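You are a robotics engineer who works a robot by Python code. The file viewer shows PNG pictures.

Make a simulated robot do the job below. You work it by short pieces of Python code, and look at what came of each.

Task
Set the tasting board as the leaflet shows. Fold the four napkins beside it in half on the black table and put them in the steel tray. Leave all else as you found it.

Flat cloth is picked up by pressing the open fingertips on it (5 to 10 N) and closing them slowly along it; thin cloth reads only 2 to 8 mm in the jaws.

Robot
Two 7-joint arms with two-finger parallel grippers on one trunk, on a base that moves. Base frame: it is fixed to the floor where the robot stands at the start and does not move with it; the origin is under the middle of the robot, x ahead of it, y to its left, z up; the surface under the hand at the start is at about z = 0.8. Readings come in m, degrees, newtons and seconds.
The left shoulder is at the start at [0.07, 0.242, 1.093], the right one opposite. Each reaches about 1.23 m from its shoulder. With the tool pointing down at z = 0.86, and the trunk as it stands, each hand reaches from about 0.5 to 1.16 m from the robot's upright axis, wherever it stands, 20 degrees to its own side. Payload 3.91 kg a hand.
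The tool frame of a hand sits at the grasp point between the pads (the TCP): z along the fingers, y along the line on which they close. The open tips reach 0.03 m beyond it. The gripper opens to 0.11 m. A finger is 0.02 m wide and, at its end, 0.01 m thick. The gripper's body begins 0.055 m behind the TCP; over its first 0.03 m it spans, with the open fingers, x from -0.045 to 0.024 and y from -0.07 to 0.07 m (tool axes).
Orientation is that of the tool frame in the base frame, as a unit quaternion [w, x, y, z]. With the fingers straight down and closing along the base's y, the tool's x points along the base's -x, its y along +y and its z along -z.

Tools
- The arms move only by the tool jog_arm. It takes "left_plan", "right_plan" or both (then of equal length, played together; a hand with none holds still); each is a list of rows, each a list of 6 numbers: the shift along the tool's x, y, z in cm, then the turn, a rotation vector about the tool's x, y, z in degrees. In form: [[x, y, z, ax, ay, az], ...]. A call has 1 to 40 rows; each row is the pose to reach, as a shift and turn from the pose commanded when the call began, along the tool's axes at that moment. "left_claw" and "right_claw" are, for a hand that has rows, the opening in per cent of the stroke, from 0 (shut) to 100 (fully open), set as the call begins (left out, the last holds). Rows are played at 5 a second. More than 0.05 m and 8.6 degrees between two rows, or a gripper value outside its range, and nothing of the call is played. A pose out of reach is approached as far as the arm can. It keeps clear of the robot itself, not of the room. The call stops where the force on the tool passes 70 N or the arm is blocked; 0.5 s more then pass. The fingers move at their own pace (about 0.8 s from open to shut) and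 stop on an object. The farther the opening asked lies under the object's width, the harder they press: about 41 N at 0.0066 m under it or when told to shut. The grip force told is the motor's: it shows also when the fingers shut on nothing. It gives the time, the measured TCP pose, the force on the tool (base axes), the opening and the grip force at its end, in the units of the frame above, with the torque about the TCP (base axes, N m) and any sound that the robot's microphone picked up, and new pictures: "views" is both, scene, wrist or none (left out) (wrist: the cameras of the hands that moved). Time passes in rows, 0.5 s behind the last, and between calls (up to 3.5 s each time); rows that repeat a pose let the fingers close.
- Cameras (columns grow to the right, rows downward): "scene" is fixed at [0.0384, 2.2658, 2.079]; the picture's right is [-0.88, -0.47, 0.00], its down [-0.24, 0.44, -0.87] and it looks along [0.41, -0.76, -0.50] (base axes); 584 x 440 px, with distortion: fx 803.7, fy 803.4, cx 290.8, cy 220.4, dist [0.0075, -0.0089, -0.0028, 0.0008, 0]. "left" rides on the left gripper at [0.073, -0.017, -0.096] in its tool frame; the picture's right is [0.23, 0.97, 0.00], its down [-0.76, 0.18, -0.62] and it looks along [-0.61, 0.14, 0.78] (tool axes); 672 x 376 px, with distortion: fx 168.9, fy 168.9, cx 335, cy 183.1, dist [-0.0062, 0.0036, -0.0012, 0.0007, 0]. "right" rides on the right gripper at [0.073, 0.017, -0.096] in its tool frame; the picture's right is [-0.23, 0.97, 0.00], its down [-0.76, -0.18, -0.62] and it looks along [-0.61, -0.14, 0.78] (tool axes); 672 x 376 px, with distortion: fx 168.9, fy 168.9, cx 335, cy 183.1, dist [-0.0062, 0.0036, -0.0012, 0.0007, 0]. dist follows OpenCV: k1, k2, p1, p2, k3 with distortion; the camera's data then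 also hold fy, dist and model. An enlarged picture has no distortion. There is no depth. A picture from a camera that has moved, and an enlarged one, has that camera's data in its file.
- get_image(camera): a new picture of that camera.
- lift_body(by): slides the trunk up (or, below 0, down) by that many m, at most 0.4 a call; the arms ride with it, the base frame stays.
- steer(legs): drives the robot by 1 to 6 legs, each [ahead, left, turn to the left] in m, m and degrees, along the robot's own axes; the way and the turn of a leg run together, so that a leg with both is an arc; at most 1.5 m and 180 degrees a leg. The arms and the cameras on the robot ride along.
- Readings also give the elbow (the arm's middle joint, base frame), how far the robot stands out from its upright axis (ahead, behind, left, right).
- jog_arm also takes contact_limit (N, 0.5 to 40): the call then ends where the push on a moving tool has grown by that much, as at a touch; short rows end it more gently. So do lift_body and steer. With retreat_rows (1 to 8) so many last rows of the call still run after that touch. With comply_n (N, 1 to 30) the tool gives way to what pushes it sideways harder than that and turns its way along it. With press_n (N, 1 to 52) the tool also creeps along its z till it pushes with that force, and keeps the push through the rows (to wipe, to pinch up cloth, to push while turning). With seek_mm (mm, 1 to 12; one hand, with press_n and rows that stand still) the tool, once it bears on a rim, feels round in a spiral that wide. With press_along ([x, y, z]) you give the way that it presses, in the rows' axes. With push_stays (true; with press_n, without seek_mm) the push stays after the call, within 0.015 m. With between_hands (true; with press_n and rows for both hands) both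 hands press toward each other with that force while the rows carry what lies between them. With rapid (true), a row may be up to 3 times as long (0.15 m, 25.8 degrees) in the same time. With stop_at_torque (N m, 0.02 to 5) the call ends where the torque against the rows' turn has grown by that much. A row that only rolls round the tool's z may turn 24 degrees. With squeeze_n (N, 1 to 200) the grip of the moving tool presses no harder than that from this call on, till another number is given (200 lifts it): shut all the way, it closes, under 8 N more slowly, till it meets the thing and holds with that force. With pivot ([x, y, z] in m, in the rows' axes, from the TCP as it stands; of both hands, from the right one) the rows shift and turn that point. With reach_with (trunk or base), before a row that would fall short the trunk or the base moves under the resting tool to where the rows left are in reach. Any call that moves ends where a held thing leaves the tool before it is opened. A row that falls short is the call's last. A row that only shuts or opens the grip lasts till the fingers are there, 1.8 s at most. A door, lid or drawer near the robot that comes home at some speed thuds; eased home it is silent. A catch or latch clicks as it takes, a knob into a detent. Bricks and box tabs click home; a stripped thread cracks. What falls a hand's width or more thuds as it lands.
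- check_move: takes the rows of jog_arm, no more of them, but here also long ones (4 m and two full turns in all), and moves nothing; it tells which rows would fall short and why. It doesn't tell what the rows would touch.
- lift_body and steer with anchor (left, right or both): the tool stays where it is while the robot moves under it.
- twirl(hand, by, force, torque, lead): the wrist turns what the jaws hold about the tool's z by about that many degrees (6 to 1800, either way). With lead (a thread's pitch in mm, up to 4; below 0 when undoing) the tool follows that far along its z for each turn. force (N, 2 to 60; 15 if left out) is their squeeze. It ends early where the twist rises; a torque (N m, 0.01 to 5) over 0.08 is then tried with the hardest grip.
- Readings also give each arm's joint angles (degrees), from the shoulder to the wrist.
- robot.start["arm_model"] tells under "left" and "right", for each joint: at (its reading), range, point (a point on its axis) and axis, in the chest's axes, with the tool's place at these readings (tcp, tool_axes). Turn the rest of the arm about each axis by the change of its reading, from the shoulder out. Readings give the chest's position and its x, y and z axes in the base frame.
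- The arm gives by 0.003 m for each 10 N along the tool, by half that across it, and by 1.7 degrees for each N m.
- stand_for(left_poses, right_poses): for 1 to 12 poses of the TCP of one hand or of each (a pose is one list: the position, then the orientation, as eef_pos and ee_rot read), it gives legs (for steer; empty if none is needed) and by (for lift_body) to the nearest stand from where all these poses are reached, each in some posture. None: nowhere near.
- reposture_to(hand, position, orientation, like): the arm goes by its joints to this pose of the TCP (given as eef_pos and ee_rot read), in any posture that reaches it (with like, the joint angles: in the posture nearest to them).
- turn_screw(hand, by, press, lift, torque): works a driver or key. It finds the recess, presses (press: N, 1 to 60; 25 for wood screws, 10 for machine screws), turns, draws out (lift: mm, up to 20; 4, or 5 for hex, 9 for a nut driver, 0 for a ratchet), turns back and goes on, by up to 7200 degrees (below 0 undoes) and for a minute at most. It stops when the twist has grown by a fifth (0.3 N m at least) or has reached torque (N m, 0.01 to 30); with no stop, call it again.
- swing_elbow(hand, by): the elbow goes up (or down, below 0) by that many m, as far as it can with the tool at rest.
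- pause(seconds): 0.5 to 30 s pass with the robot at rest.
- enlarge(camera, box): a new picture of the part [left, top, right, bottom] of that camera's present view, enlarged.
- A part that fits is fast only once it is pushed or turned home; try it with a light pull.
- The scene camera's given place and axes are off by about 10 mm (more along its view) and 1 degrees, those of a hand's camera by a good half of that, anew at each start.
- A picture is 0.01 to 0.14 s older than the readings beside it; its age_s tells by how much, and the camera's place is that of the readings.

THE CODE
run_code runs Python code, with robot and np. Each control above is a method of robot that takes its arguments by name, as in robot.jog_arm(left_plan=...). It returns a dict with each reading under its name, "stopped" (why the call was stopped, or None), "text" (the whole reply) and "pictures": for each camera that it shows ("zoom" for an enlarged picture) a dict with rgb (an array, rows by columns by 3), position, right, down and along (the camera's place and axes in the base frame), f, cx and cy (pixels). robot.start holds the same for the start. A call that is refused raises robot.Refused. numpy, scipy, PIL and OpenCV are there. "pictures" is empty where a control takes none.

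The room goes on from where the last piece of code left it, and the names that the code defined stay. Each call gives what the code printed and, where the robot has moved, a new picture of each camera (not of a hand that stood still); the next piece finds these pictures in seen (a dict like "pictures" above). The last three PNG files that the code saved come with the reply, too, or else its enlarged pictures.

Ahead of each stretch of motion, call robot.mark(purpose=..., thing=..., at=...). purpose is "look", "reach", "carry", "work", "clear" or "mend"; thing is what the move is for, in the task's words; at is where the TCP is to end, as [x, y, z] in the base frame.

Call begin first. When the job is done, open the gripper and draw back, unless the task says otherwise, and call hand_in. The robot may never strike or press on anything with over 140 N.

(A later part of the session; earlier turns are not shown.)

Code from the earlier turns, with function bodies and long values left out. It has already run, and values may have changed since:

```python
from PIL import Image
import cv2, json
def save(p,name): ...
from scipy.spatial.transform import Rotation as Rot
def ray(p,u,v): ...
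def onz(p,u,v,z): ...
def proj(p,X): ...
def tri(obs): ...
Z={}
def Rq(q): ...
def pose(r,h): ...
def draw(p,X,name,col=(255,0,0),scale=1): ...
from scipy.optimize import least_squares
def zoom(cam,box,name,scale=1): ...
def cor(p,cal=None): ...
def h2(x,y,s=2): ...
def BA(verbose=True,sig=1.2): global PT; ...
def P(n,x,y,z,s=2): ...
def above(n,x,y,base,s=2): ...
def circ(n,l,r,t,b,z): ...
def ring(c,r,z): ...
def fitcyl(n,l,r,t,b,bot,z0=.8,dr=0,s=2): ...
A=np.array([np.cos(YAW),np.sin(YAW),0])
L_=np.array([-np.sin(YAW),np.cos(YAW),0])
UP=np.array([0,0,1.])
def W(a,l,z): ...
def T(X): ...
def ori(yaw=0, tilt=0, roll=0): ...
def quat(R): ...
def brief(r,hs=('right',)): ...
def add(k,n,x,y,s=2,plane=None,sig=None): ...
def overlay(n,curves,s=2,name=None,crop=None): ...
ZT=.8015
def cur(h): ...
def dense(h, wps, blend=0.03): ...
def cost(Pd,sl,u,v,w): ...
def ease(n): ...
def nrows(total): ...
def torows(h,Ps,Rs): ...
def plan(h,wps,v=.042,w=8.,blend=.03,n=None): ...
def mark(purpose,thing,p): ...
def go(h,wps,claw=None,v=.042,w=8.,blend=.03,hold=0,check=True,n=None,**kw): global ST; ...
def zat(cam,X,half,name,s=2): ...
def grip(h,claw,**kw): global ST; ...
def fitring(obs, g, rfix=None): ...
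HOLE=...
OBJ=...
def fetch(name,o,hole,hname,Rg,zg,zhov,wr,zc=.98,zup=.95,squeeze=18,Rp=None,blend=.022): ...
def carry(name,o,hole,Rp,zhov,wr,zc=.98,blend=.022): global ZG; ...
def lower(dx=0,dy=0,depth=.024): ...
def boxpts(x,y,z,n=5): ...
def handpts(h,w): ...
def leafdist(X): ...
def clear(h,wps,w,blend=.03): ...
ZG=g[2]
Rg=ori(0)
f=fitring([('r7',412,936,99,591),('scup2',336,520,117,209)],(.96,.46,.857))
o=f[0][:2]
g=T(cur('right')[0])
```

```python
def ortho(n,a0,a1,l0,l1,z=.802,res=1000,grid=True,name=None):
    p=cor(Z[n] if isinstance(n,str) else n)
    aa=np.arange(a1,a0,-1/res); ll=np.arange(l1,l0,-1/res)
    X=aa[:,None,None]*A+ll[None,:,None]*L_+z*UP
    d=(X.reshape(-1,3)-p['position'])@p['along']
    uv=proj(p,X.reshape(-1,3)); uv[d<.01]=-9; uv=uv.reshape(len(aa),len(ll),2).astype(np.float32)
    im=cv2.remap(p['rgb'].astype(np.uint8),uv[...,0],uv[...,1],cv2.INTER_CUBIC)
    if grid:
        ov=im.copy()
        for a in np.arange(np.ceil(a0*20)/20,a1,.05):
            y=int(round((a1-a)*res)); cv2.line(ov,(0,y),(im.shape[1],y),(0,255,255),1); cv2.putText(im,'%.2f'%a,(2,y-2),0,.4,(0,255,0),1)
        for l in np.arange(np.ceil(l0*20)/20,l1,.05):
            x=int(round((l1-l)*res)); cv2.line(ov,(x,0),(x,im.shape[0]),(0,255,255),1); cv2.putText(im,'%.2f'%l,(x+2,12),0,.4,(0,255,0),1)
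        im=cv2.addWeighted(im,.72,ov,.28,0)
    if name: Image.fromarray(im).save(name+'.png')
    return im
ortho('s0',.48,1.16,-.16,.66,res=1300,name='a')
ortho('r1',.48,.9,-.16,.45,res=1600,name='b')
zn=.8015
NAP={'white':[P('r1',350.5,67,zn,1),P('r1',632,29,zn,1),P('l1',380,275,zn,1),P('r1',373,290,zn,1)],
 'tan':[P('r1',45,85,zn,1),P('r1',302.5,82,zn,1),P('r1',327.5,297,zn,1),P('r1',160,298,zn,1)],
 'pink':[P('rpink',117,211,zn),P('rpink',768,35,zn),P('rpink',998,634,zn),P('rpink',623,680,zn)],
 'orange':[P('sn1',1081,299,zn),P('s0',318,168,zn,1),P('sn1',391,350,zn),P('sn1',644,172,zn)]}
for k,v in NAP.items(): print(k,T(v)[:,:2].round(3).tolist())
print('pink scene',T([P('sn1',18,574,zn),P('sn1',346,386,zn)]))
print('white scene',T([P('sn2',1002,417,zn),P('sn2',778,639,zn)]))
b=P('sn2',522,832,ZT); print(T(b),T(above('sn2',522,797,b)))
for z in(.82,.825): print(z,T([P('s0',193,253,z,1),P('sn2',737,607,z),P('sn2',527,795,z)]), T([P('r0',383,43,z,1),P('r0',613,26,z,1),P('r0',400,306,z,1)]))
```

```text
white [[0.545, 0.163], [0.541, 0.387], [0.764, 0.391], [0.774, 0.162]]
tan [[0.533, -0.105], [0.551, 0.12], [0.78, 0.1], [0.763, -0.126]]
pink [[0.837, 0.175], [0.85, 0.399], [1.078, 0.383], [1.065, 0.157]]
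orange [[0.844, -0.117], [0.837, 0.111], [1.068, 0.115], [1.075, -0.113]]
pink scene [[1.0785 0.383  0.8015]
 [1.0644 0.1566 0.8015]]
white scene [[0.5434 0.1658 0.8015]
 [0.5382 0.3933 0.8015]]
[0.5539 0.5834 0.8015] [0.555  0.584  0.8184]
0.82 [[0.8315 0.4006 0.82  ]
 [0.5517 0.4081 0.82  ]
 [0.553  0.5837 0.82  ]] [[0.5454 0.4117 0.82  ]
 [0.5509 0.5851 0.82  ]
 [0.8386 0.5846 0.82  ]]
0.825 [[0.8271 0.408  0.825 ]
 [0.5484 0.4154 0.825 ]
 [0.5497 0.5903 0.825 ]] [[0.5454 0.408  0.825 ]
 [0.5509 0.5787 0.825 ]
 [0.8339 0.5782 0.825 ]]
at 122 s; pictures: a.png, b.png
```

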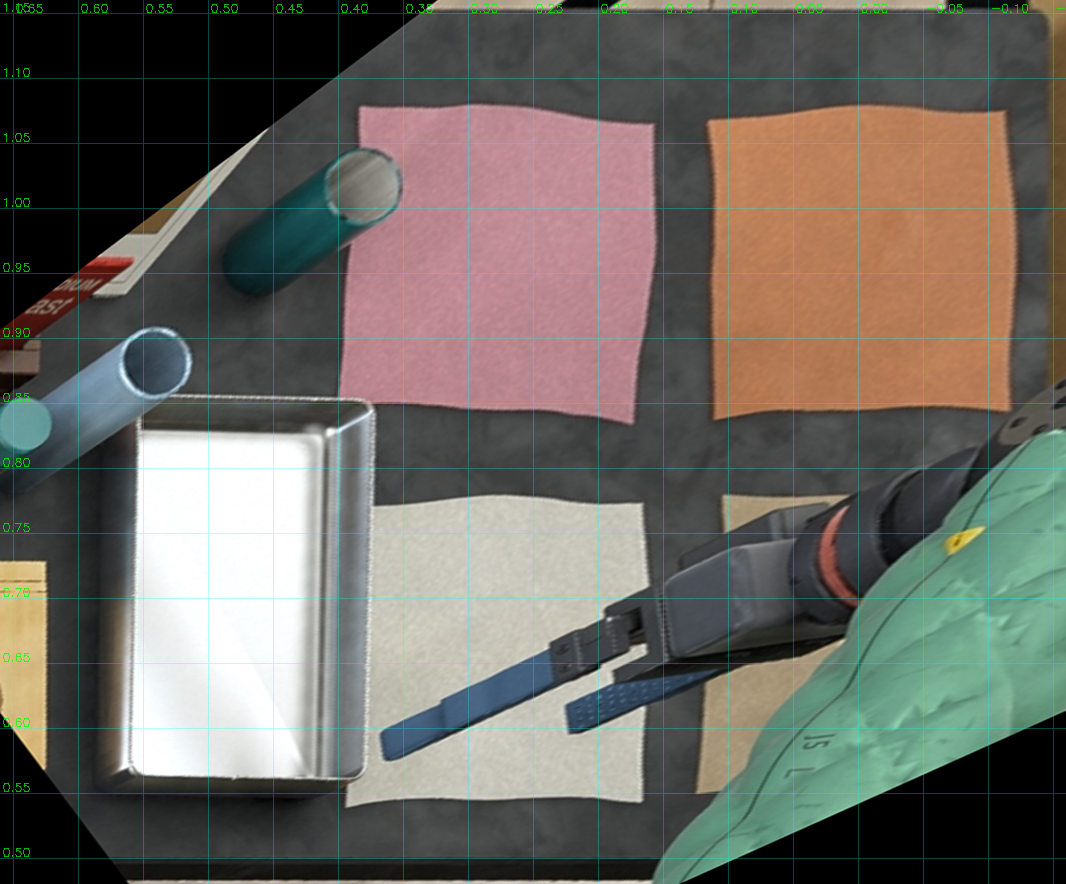

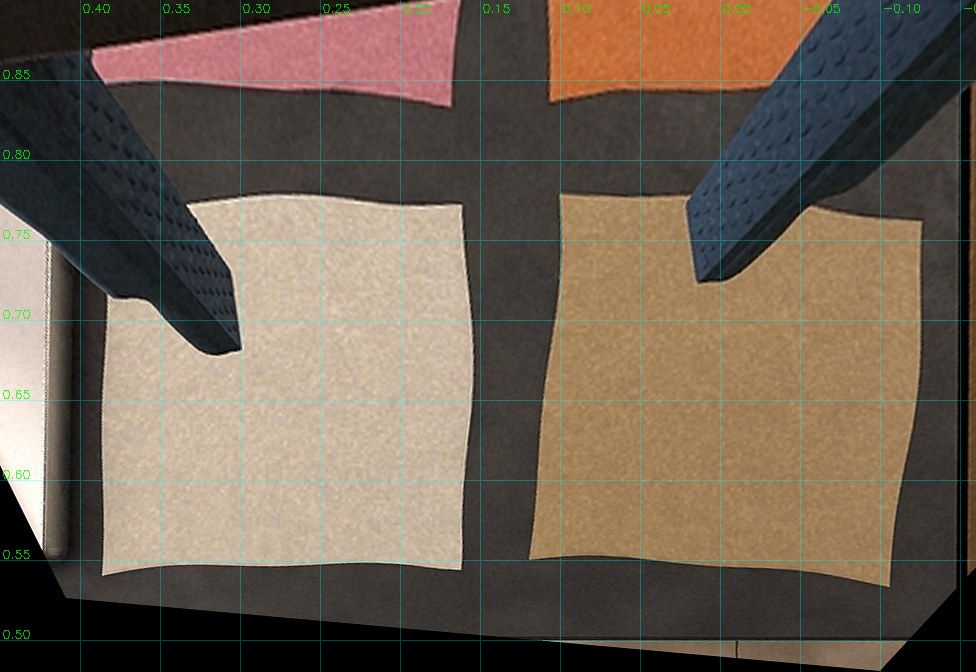

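```python
def arm2d(S,Wr,side):
    d=np.linalg.norm(Wr-S); 
    if d>1.035: return None,d,None
    a=np.arccos((.542**2+d*d-.5**2)/(2*.542*d)); t=np.arctan2(*(Wr-S)[::-1])+side*a
    return S+.542*np.array([np.cos(t),np.sin(t)]),d,180-np.degrees(np.arccos((.542**2+.25-d*d)/(2*.542*.5)))
def segd(p,a,b):
    s=np.clip((p-a)@(b-a)/((b-a)@(b-a)),0,1); return np.linalg.norm(p-a-s*(b-a))
cases={'wL':(.655,.39),'wR':(.655,.13),'pL':(.96,.39),'pR':(.96,.13),'tL':(.66,.11),'tR':(.66,-.15),'oL':(.955,.11),'oR':(.955,-.15),'tray':(.69,.62),'tray0':(.69,.44)}
for b,hd in(((.11,0),28),((.10,.05),22),((.12,.08),30),((.08,.1),18)):
    c,s=np.cos(np.radians(hd)),np.sin(np.radians(hd)); M=np.array([[c,-s],[s,c]])
    SL=b+M@[.07,.242]; SR=b+M@[.07,-.242]; print(b,hd)
    for k,(a,l) in cases.items():
        wl=np.array([a-.095,l]); wr=np.array([a+.095,l]); el,dl,ql=arm2d(SL,wl,1); er,dr,qr=arm2d(SR,wr,-1)
        print('   ',k,round(dl,2),round(dr,2),None if er is None else round(segd(wl,er,wr),3),None if el is None else round(segd(wr,el,wl),3), None if er is None else er.round(2),None if el is None else el.round(2))
im=ortho('rpink',.82,1.1,.13,.42,res=4000,grid=False,name='a')
```

```text
(0.11, 0) 28
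    wL 0.52 0.74 0.19 0.19 [ 0.82 -0.1 ] [0.23 0.76]
    wR 0.52 0.56 0.19 0.19 [ 0.79 -0.37] [0.45 0.62]
    pL 0.82 0.96 0.166 0.19 [ 0.81 -0.05] [0.43 0.64]
    pR 0.82 0.83 0.166 0.19 [ 0.81 -0.31] [0.53 0.51]
    tL 0.52 0.55 0.19 0.19 [ 0.79 -0.39] [0.47 0.6 ]
    tR 0.64 0.47 0.18 0.19 [ 0.6  -0.62] [0.59 0.35]
    oL 0.81 0.82 0.166 0.19 [ 0.81 -0.33] [0.54 0.49]
    oR 0.89 0.77 0.139 0.19 [ 0.71 -0.52] [0.6  0.28]
    tray 0.65 0.94 0.189 0.19 [0.73 0.12] [0.12 0.78]
    tray0 0.57 0.8 0.19 0.19 [ 0.81 -0.06] [0.22 0.77]
(0.1, 0.05) 22
    wL 0.49 0.73 0.19 0.19 [ 0.8  -0.11] [0.28 0.8 ]
    wR 0.51 0.57 0.19 0.19 [ 0.75 -0.37] [0.51 0.63]
    pL 0.8 0.96 0.16 0.19 [ 0.78 -0.03] [0.46 0.68]
    pR 0.81 0.85 0.159 0.19 [ 0.78 -0.29] [0.57 0.53]
    tL 0.53 0.56 0.19 0.19 [ 0.74 -0.39] [0.52 0.61]
    tR 0.67 0.5 0.173 0.189 [ 0.55 -0.6 ] [0.61 0.35]
    oL 0.81 0.84 0.158 0.19 [ 0.77 -0.31] [0.57 0.52]
    oR 0.91 0.79 0.128 0.19 [ 0.68 -0.49] [0.62 0.29]
    tray 0.61 0.93 0.189 0.19 [0.72 0.12] [0.15 0.84]
    tray0 0.54 0.79 0.19 0.19 [ 0.79 -0.06] [0.26 0.81]
(0.12, 0.08) 30
    wL 0.5 0.66 0.19 0.19 [ 0.84 -0.1 ] [0.29 0.81]
    wR 0.54 0.5 0.19 0.19 [ 0.77 -0.37] [0.51 0.63]
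    pL 0.81 0.9 0.172 0.19 [ 0.84 -0.06] [0.46 0.69]
    pR 0.83 0.79 0.164 0.19 [ 0.8 -0.3] [0.56 0.53]
    tL 0.55 0.5 0.19 0.19 [ 0.76 -0.39] [0.52 0.61]
    tR 0.69 0.46 0.168 0.19 [ 0.52 -0.59] [0.6  0.35]
    oL 0.83 0.78 0.163 0.19 [ 0.79 -0.32] [0.57 0.52]
    oR 0.93 0.75 0.127 0.19 [ 0.68 -0.48] [0.6  0.28]
    tray 0.61 0.86 0.19 0.19 [0.8  0.12] [0.16 0.86]
    tray0 0.55 0.72 0.19 0.19 [ 0.84 -0.06] [0.27 0.82]
(0.08, 0.1) 18
    wL 0.49 0.73 0.19 0.19 [ 0.76 -0.11] [0.32 0.83]
    wR 0.54 0.58 0.189 0.19 [ 0.7  -0.37] [0.54 0.63]
    pL 0.79 0.97 0.152 0.19 [ 0.75 -0.01] [0.48 0.71]
    pR 0.82 0.87 0.148 0.19 [ 0.74 -0.26] [0.58 0.54]
    tL 0.55 0.58 0.188 0.19 [ 0.69 -0.39] [0.55 0.61]
    tR 0.7 0.54 0.162 0.189 [ 0.49 -0.58] [0.61 0.35]
    oL 0.82 0.86 0.148 0.19 [ 0.74 -0.28] [0.58 0.53]
    oR 0.93 0.83 0.112 0.19 [ 0.65 -0.44] [0.61 0.28]
    tray 0.59 0.92 0.188 0.19 [0.71 0.13] [0.17 0.88]
    tray0 0.53 0.79 0.19 0.19 [ 0.76 -0.06] [0.3  0.84]
at 122 s; pictures: a.png
```

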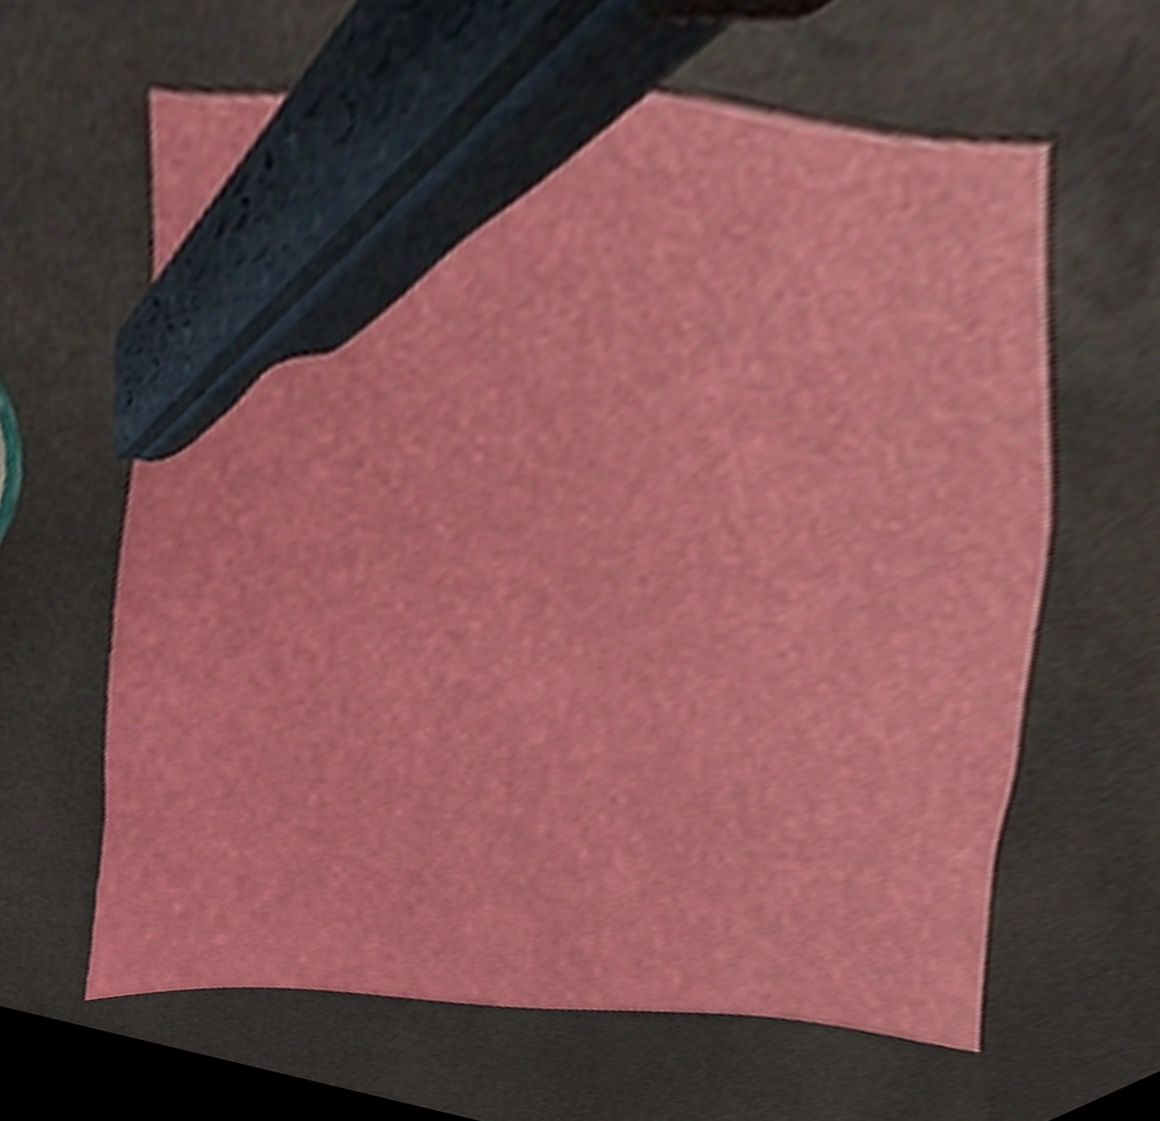

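```python
g=T(cur('right')[0]); mark('clear','water glass',(g[0],g[1],.975)); grip('right',62)
go('right',[((g[0],g[1],.975),None)])
mark('reach','napkins',(.735,.05,.975))
ST=robot.steer(legs=[[-.158,-.968,28]]); brief(ST,('left','right')); print(ST['robot x, y, heading'],ST['stands out'])
zat('scene',W(.62,.87,.85),90,'sboard')
```

```text
stopped None | t 122.1
right T [0.6045 0.7162 0.9011] F [-0.1  0.4  0.2] tq [-0.06 -0.01  0.  ] w 0.0686 gf 0.0 q [91.3, 62.1, -92.3, 131.2, 89.4, -88.6, 68.9] elb [0.38 0.26 1.11]
stopped None | t 123.5
right T [0.6062 0.7166 0.9753] F [ 0.1 -0.2 -0.1] tq [0.03 0.01 0.  ] w 0.0686 gf 0.0 q [96.6, 61.7, -88.8, 130.4, 96.7, -93.2, 68.7] elb [0.38 0.26 1.14]
   rows 4 err mm [0.9 0.2 0.3] deg [0. 0. 0.]
stopped None | t 128.8
left T [0.3281 0.7233 1.0451] F [ 0.3  0.1 -0.5] tq [-0.01  0.02  0.01] w 0.11 gf 0.0 q [8.6, 90.8, 7.8, 122.8, 99.5, -103.1, 33.9] elb [-0.16  0.74  1.12]
right T [0.7311 0.0388 0.9755] F [-0.   0.1  0. ] tq [0.   0.01 0.  ] w 0.0686 gf 0.0 q [96.6, 61.7, -88.8, 130.5, 96.7, -93.2, 68.7] elb [ 0.74 -0.47  1.14]
[0.0996, -0.0245, 19.1] [0.63, 0.27, 0.87, 0.78]
at 129 s; pictures: scene, right, left, sboard.png
```

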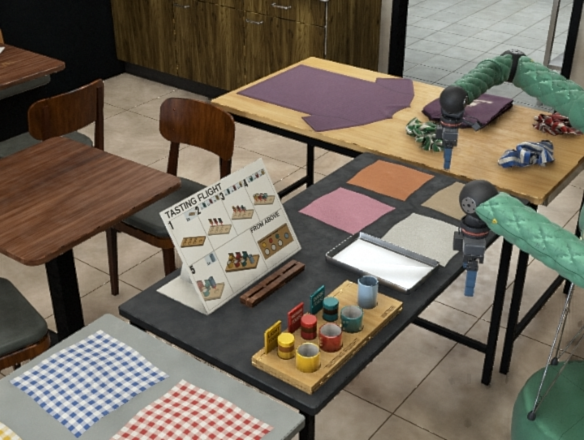

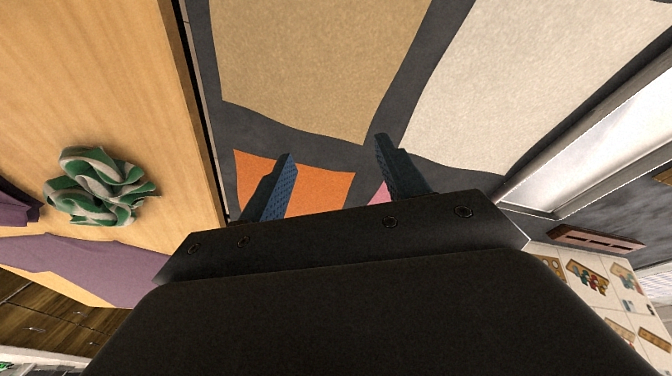

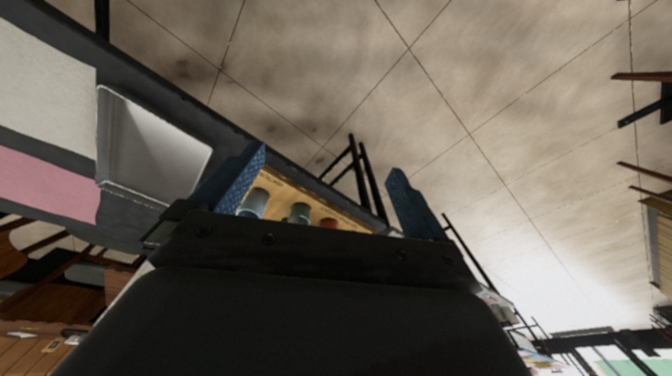

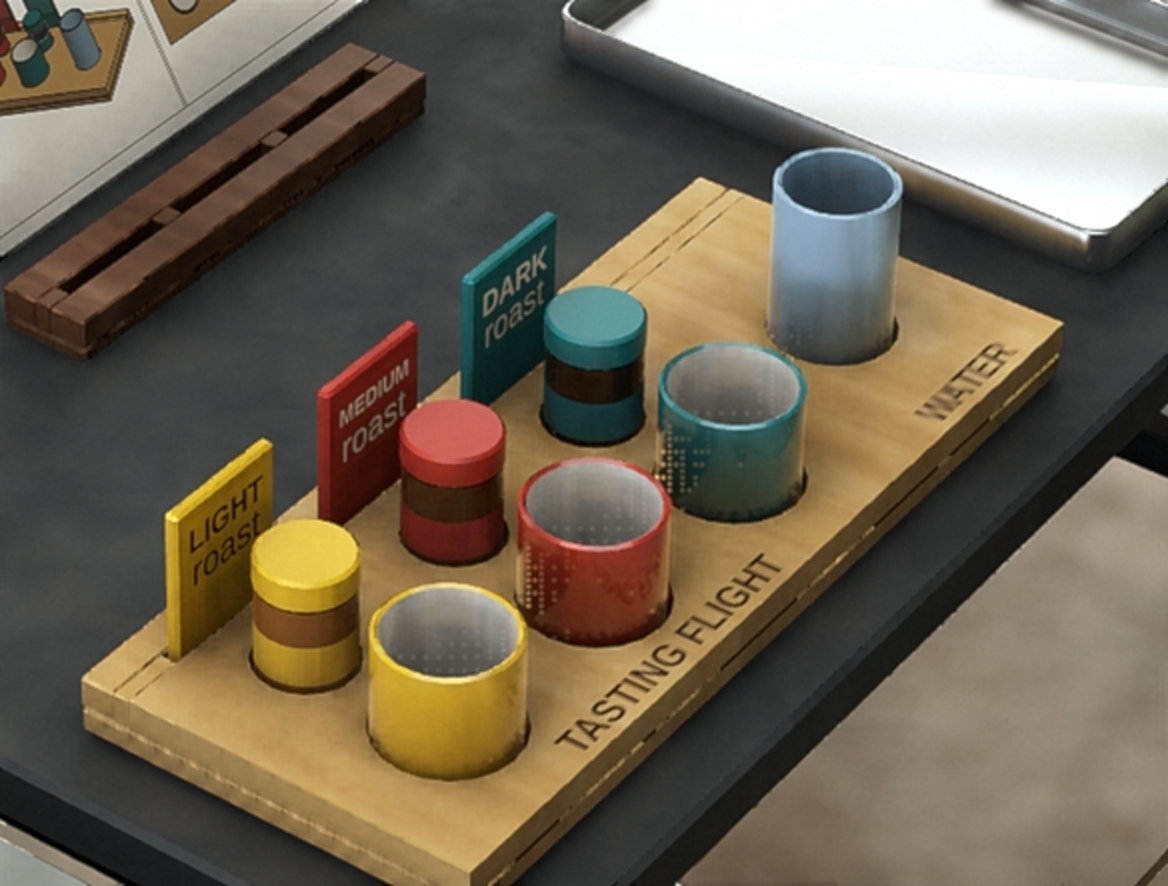

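```python
zoom('right',[380,0,672,220],'rw',2); zat('scene',W(.66,.25,.8),65,'sw')
def plan2(wl,wr,v=.042,w=8.,blend=.03,n=None):
    if n is None: n=max(len(plan('left',wl,v,w,blend)),len(plan('right',wr,v,w,blend)))
    return plan('left',wl,v,w,blend,n),plan('right',wr,v,w,blend,n)
def go2(wl,wr,claw=None,v=.042,w=8.,blend=.03,hold=0,check=True,n=None,**kw):
    global ST
    a,b=plan2(wl,wr,v,w,blend,n); a+=[a[-1]]*hold; b+=[b[-1]]*hold
    if check:
        c=robot.check_move(left_plan=a,right_plan=b)
        if check=='only': print(len(a),c['text']); return c
        if 'every row is in reach' not in c['text']: raise RuntimeError(c['text'])
    if claw is not None: kw.update(left_claw=claw,right_claw=claw)
    ST=robot.jog_arm(left_plan=a,right_plan=b,**kw); brief(ST,('left','right'))
    print('   rows',len(a),'err',[((T(cur(h)[0])-np.array(w_[-1][0]))*1000).round(1) for h,w_ in(('left',wl),('right',wr))])
R_=ori(0)
def both(pts,aL,aR): return [((aL,l,z),R) for l,z,R in pts],[((aR,l,z),R) for l,z,R in pts]
wl,wr=both([(.358,.90,R_),(.358,.838,R_)],.560,.748)
go2(wl,wr,check='only')
for roll in(-45,45):
    print(roll,T(ori(0,0,roll)[:,2]))
wl2,wr2=both([(.358,.838,R_),(.27,.95,ori(0,0,20)),(.15,.84,ori(0,0,45)),(.26,.84,R_),(.26,.97,R_),(.56,.9,R_),(.57,.84,ori(0,0,-40))],.56,.748)
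go2(wl+wl2,wr+wr2,check='only',v=.06,w=12)
```

```text
14 every row is in reach
-45 [-0.     -0.7071 -0.7071]
45 [ 0.      0.7071 -0.7071]
29 left hand would fall short: row 11, 12, 13, 14, 15, 16, 17, 18, 19 (row 11: joint 1, 2 at its end (1 is at the shoulder); short by 0.035 m and 5.0 degrees; another posture of the arm reaches the last pose; with reach_with the robot looks for a place from which the rows are in reach)
at 129 s; pictures: scene, rw.png, sw.png
```

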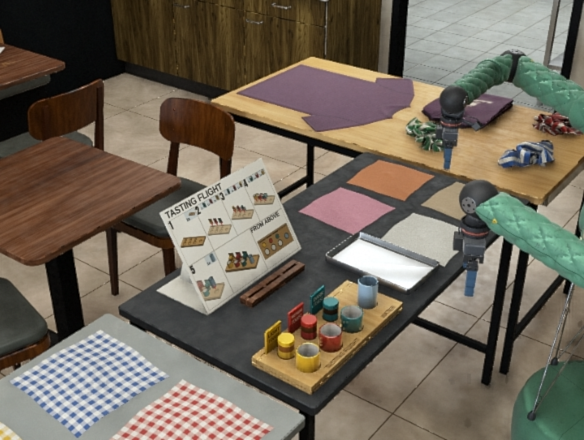

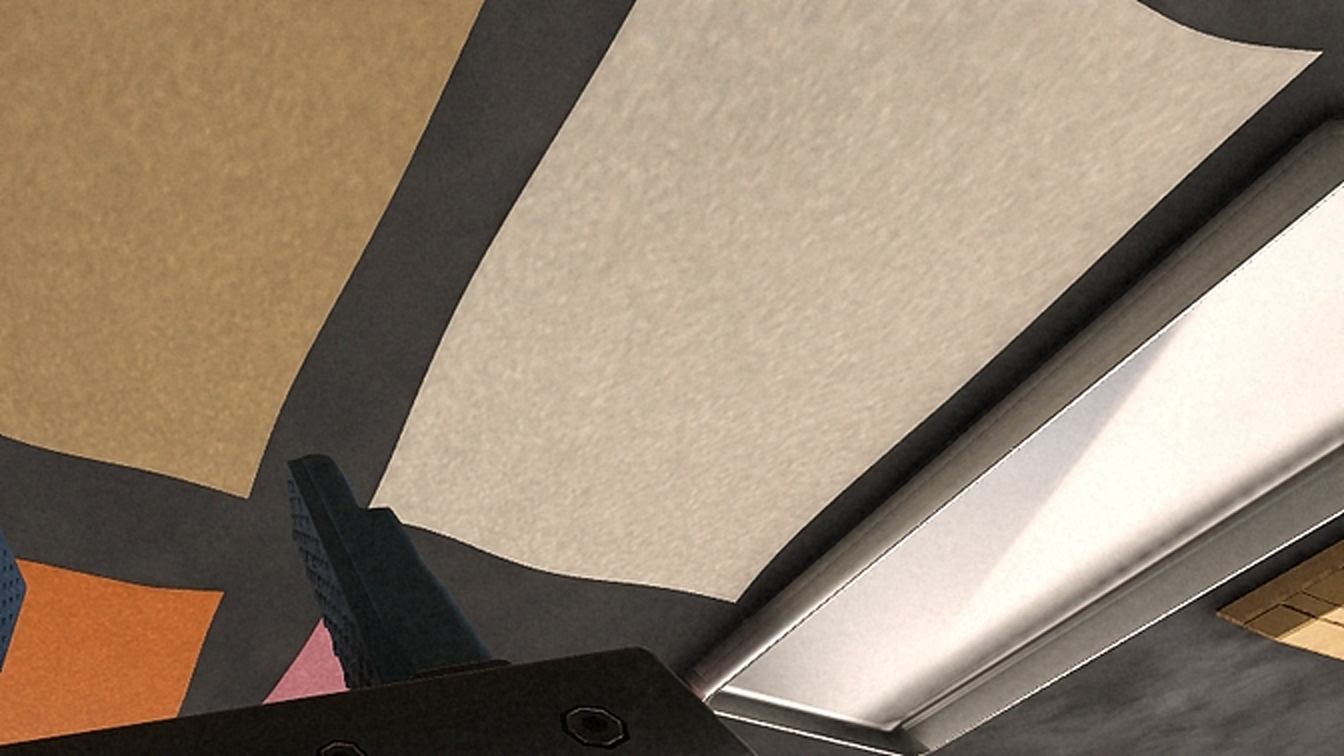

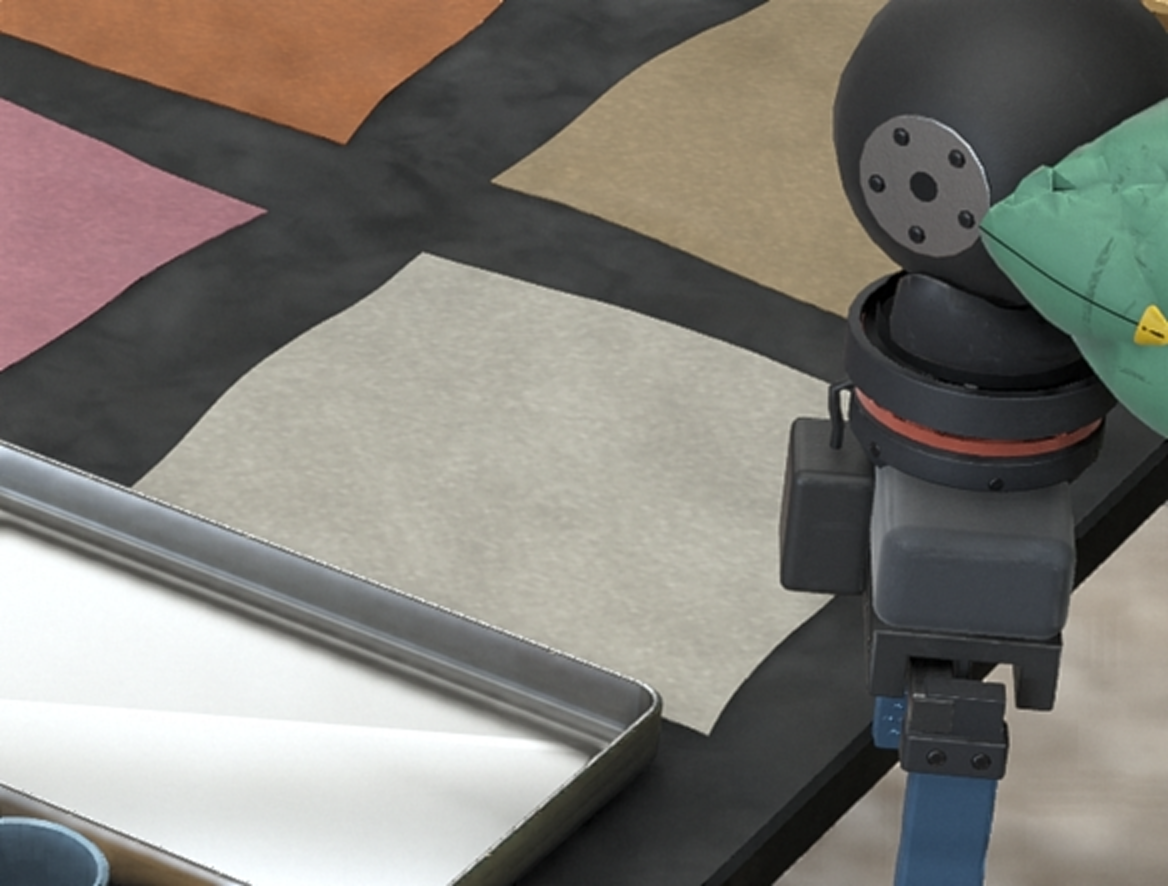

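```python
AM=robot.start['arm_model']
def fk(h,q,st=None):
    st=st or ST; m=AM[h]; R=np.eye(3); t=np.zeros(3); pts=[]
    for qi,q0,p,ax in zip(q,m['at'],m['point'],m['axis']):
        p=np.array(p); ax=np.array(ax)/np.linalg.norm(ax); Ri=Rot.from_rotvec(ax*np.radians(qi-q0)).as_matrix()
        pts.append(R@p+t); t=t+R@(p-Ri@p); R=R@Ri
    C=np.array(st['chest axes']).T; c=np.array(st['chest position'])
    return c+C@(R@np.array(m['tcp'])+t), C@R@np.array(m['tool_axes']).T, np.array(pts)@C.T+c
for h in('left','right'):
    p,R,J=fk(h,ST[h+'_joint angles']); print(T(p),T(cur(h)[0]),np.degrees(Rot.from_matrix(R@cur(h)[1].T).magnitude()),T(J[3]))
def ik(h,p,R,q0,ez=1.12):
    lo,hi=np.array(AM[h]['range']).T
    def f(q):
        a,b,J=fk(h,q); return np.r_[(a-W(*p))*100,Rot.from_matrix(b@R.T).as_rotvec()*30,(J[3][2]-ez)*10]
    o=least_squares(f,np.clip(q0,lo+1,hi-1),bounds=(lo,hi)); return o.x.round(1),round(o.cost,4),T(fk(h,o.x)[2][3]).round(2)
for q0 in([90,50,88,125,90,-90,20],[90,50,-88,125,90,-90,20]):
    print(ik('left',(.56,.358,.96),R_,q0))
for p,R in(((.56,.15,.84),ori(0,0,45)),((.56,-.13,.84),ori(0,0,45)),((.86,-.13,.84),ori(0,0,45)),((.6,.56,.84),ori(0,0,-40))): print(p,ik('left',p,R,[90,50,-88,125,90,-90,20],1.08))
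for p,R in(((.75,.15,.84),ori(0,0,45)),((.75,-.13,.84),ori(0,0,45)),((1.05,-.13,.84),ori(0,0,45)),((.79,.56,.84),ori(0,0,-40))): print(p,ik('right',p,R,ST['right_joint angles'],1.08))
print('far-left',T(P('rw',737,603,zn)),T(P('rw',1323,52,zn)))
```

```text
[0.3228 0.7162 1.0521] [0.3281 0.7233 1.0451] 0.4217768095373783 [-0.1634  0.7342  1.1211]
[0.7254 0.0325 0.979 ] [0.7311 0.0388 0.9755] 0.43165079501730524 [ 0.7437 -0.4674  1.1346]
(array([ 92. ,  46. , -86.3, 128.3,  94.5, -93.1,  55.1]), np.float64(0.0), array([0.24, 0.75, 1.12]))
(array([ 92. ,  46. , -86.3, 128.3,  94.5, -93.1,  55.1]), np.float64(0.0), array([0.24, 0.75, 1.12]))
(0.56, 0.15, 0.84) (array([  96. ,    3.5, -109.9,  122.5,   85.7, -115. ,   91.6]), np.float64(0.2286), array([0.54, 0.49, 1.15]))
(0.56, -0.13, 0.84) (array([  93.3,  -23. , -104.3,  103.2,   96.1, -115. ,   99.2]), np.float64(3.7069), array([0.6 , 0.24, 1.12]))
(0.86, -0.13, 0.84) (array([  85.6,  -23. ,  -98.6,   70.8,   68.7, -115. ,   62.1]), np.float64(23.7458), array([0.6 , 0.24, 1.06]))
(0.6, 0.56, 0.84) (array([ 86.6,  59.8, -98.3, 102. , 126.8, -72. ,   4.9]), np.float64(0.0), array([0.12, 0.78, 1.08]))
(0.75, 0.15, 0.84) (array([  87.5,   62.4, -103.3,  127.1,   75.6,  -33.7,   95.7]), np.float64(0.0), array([ 0.74, -0.47,  1.08]))
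(0.75, -0.13, 0.84) (array([  98.4,   96.9, -114.8,  131.8,  107. ,  -40.5,   48. ]), np.float64(0.0), array([ 0.5 , -0.69,  1.08]))
(1.05, -0.13, 0.84) (array([ 84.8,  75.2, -97.2,  90.4, 129.7, -51.8,  24.2]), np.float64(0.0), array([ 0.67, -0.57,  1.08]))
(0.79, 0.56, 0.84) (array([  90.4,  -18.5, -117.2,   32.1,  103.2, -115. ,   73.9]), np.float64(0.0038), array([0.63, 0.22, 1.09]))
far-left [0.771  0.3911 0.8015] [0.5419 0.3851 0.8015]
at 129 s; pictures: none, as the robot has not moved
```

```python
aL,aR=.562,.750
mark('reach','white napkin',(aL,.358,.832))
ST=robot.reposture_to(hand='left',position=[float(x) for x in W(aL,.358,.96)],orientation=[float(x) for x in quat(R_)],like=[92,46,-86.3,128.3,94.5,-93.1,55.1]); brief(ST,('left','right'))
wl=[((aL,.358,.84),R_)]; wr=[((aR,.33,.92),R_),((aR,.360,.88),R_),((aR,.360,.84),R_)]
go2(wl,wr,claw=40)
zat('left',W(aL,.358,.80),110,'la'); zat('right',W(aR,.358,.80),110,'ra'); zat('scene',W(.66,.3,.82),65,'sa')
```

```text
stopped None | t 135.6
left T [0.5615 0.358  0.9598] F [ 0.2 -0.3 -0.2] tq [0.03 0.02 0.01] w 0.11 gf 0.1 q [90.7, 45.9, -84.1, 129.4, 94.0, -94.4, 56.5] elb [0.25 0.75 1.11]
right T [0.7324 0.0365 0.9747] F [0.3 0.1 0. ] tq [-0.01  0.03  0.01] w 0.0686 gf 0.1 q [97.2, 61.9, -89.4, 130.8, 96.6, -92.9, 68.9] elb [ 0.74 -0.47  1.14]
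stopped None | t 139.0
left T [0.5626 0.3578 0.8403] F [ 0.1 -0.1 -0.1] tq [0.01 0.   0.  ] w 0.0436 gf 0.1 q [82.4, 45.7, -89.8, 129.1, 82.1, -89.2, 56.3] elb [0.24 0.75 1.05]
right T [0.75   0.3614 0.8402] F [0.1 0.2 0.1] tq [-0.02  0.01  0.  ] w 0.0436 gf 0.0 q [88.1, 25.8, -94.3, 101.2, 86.8, -85.0, 103.0] elb [ 0.82 -0.14  1.08]
   rows 11 err [array([ 0.6, -0.2,  0.3]), array([-0. ,  1.4,  0.2])]
at 139 s; pictures: scene, right, left, la.png, ra.png, sa.png
```

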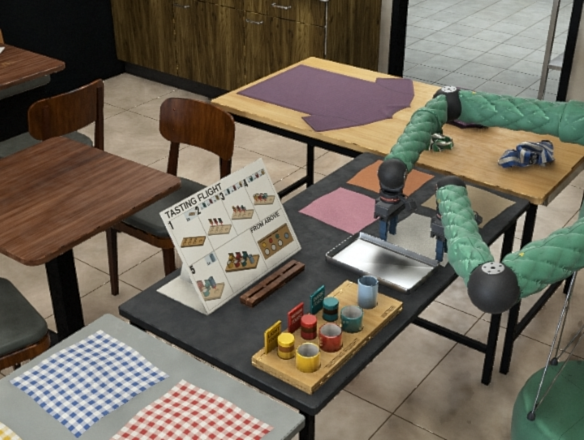

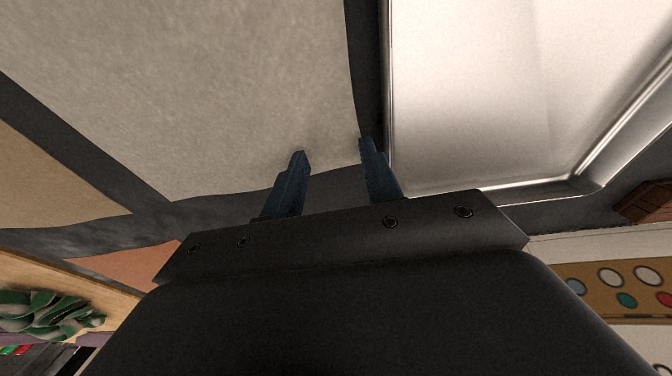

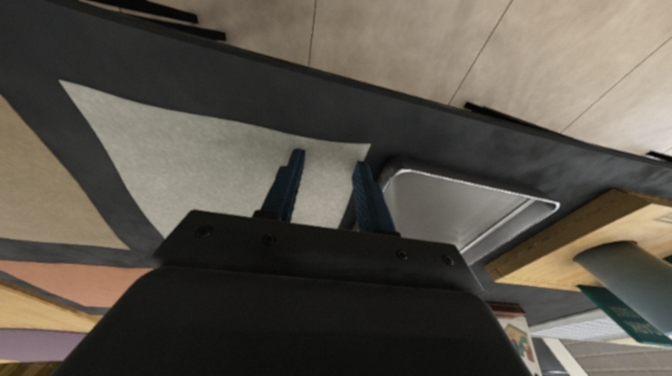

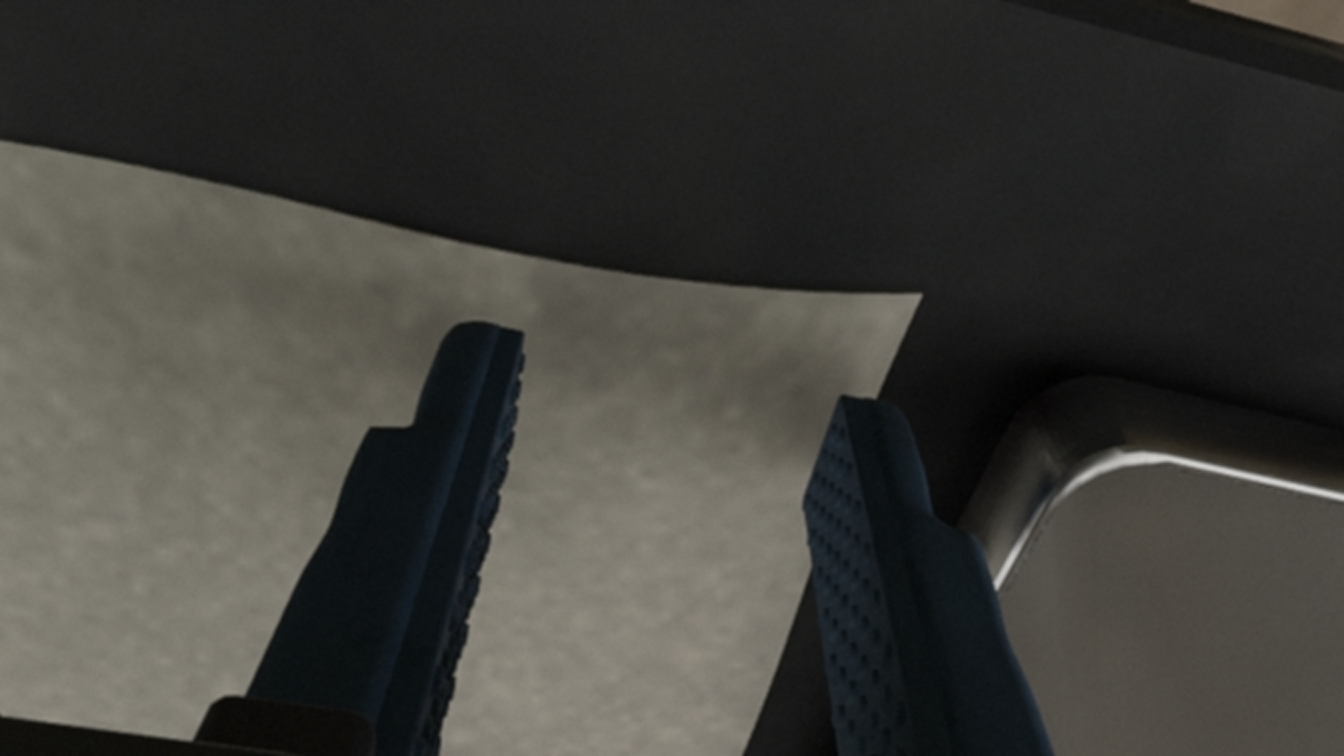

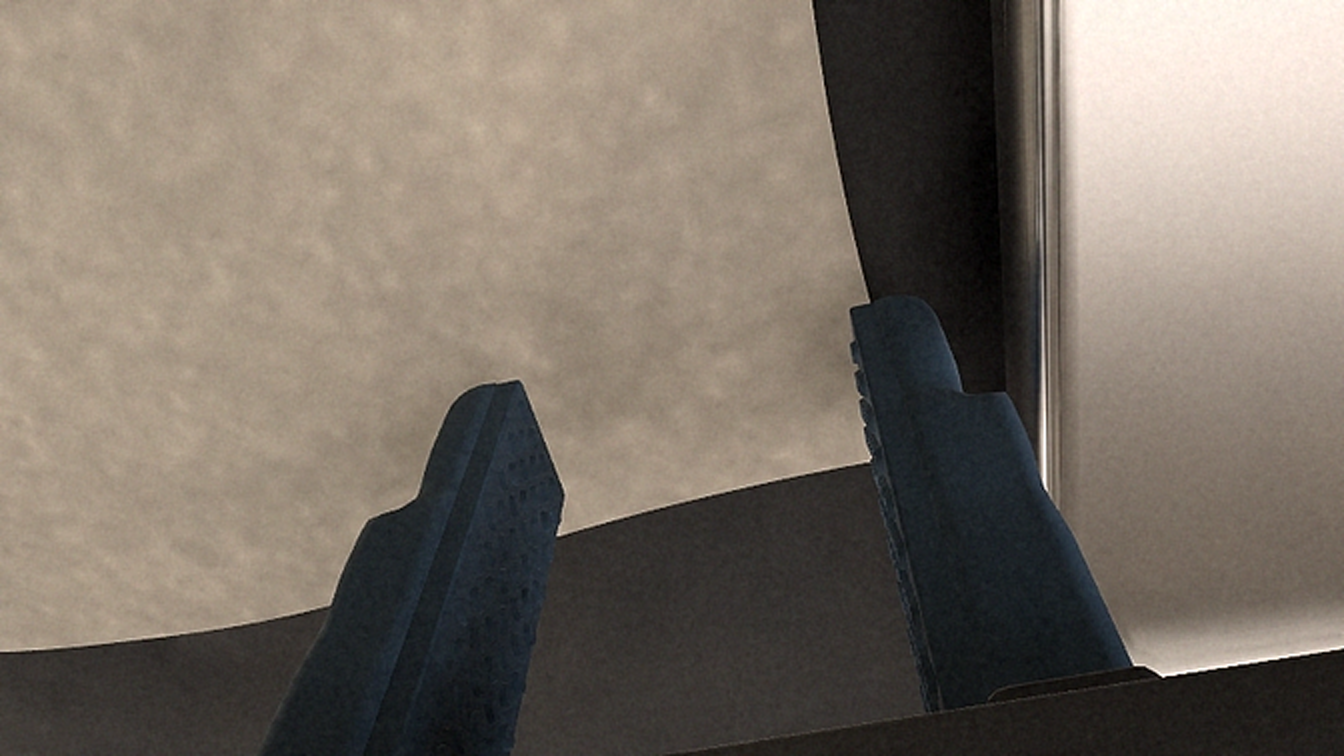

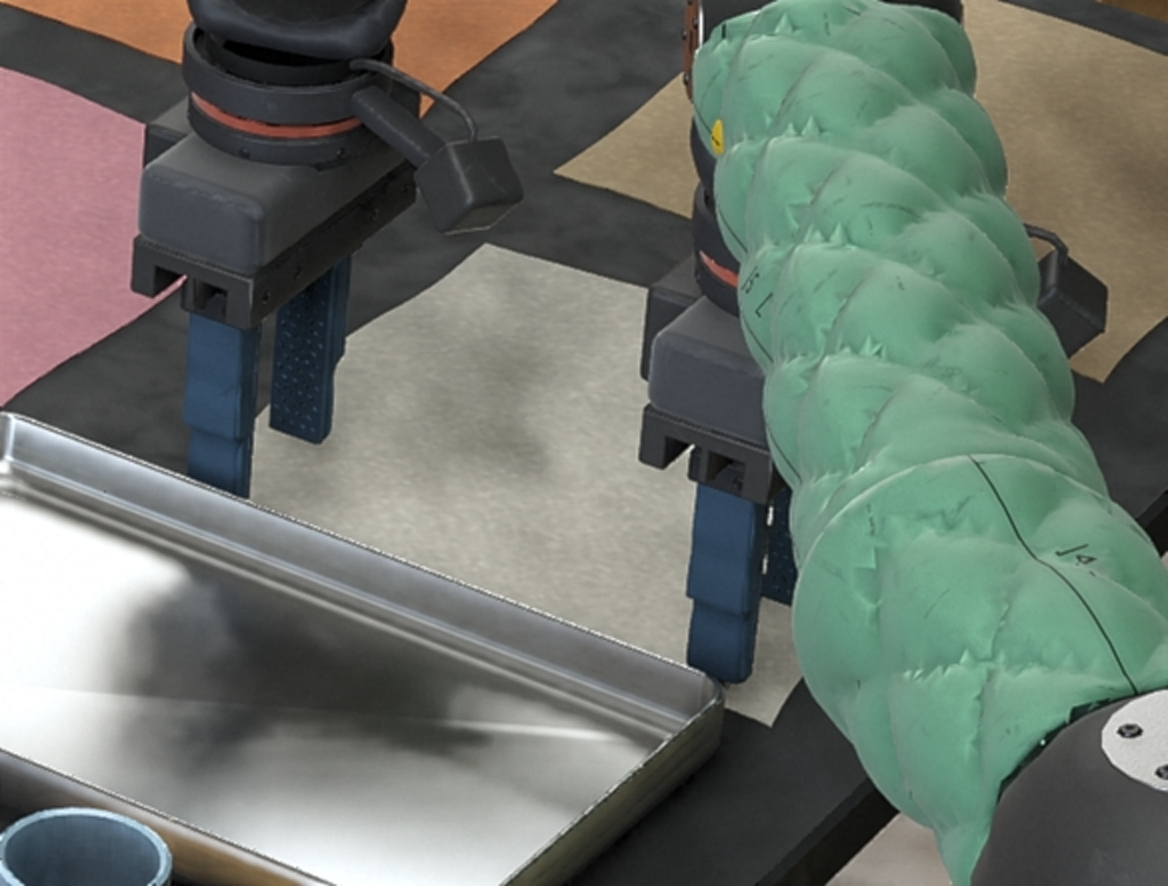

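```python
def still2(n=3,claw=None,**kw):
    global ST
    if claw is not None: kw.update(left_claw=claw,right_claw=claw)
    ST=robot.jog_arm(left_plan=[[0]*6]*n,right_plan=[[0]*6]*n,**kw); brief(ST,('left','right'))
def look(a=.66,l=.3,z=.82,half=110,sh=65):
    zat('left',cur('left')[0]-[0,0,.03],half,'la'); zat('right',cur('right')[0]-[0,0,.03],half,'ra'); zat('scene',W(a,l,z),sh,'sa')
print(T(P('la',923,294,zn)),T(P('ra',868,300,zn)))
go2([((aL,.3575,.835),R_)],[((aR,.358,.835),R_)],check=False,hold=4,press_n=7)
print(ST['text'][:300])
still2(6,claw=0,press_n=7,squeeze_n=25)
look()
```

```text
[0.5395 0.3891 0.8015] [0.7435 0.3868 0.8015]
stopped None | t 140.2
left T [0.5624 0.3577 0.8312] F [-0.8  1.7  9. ] tq [-0.04  0.06  0.01] w 0.0436 gf 0.0 q [81.7, 45.7, -90.3, 129.0, 80.7, -88.7, 55.7] elb [0.24 0.75 1.04]
right T [0.75   0.3572 0.8309] F [ 0.6 -2.1  8.6] tq [-0.06 -0.02 -0.01] w 0.0436 gf 0.0 q [87.4, 26.1, -94.6, 101.4, 86.0, -84.7, 103.0] elb [ 0.82 -0.14  1.08]
   rows 5 err [array([ 0.4,  0.2, -3.8]), array([-0. , -0.8, -4.1])]
clock: 140.2
left_eef_pos: [0.6082, 0.2728, 0.8312]
left_ee_rot: [0.003, 0.076, 0.997, 0.001]
left_wrist_force: [-0.5, 1.8, 9.0]
left_mean force: [0.83, 1.07, 4.75]
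left_torque: [-0.04, 0.06, 0.01]
left_grip_width: 0.0436
left_gripper_force: 0.0
left_joint angles: [81.7, 45.7, -90.3, 129.0, 80.7, -8
stopped None | t 143.3
left T [0.5625 0.3576 0.8312] F [ 3.2 -0.2  4.5] tq [ 0.   -0.04  0.01] w 0.002 gf 25.0 q [81.7, 45.5, -90.3, 129.0, 80.7, -89.0, 55.6] elb [0.25 0.75 1.04]
right T [0.7501 0.3576 0.8309] F [-1.  -0.2  9.2] tq [0.   0.06 0.02] w 0.002 gf 25.2 q [87.3, 26.0, -94.5, 101.4, 86.0, -84.8, 103.0] elb [ 0.82 -0.14  1.08]
at 143 s; pictures: scene, right, left, la.png, ra.png, sa.png
```

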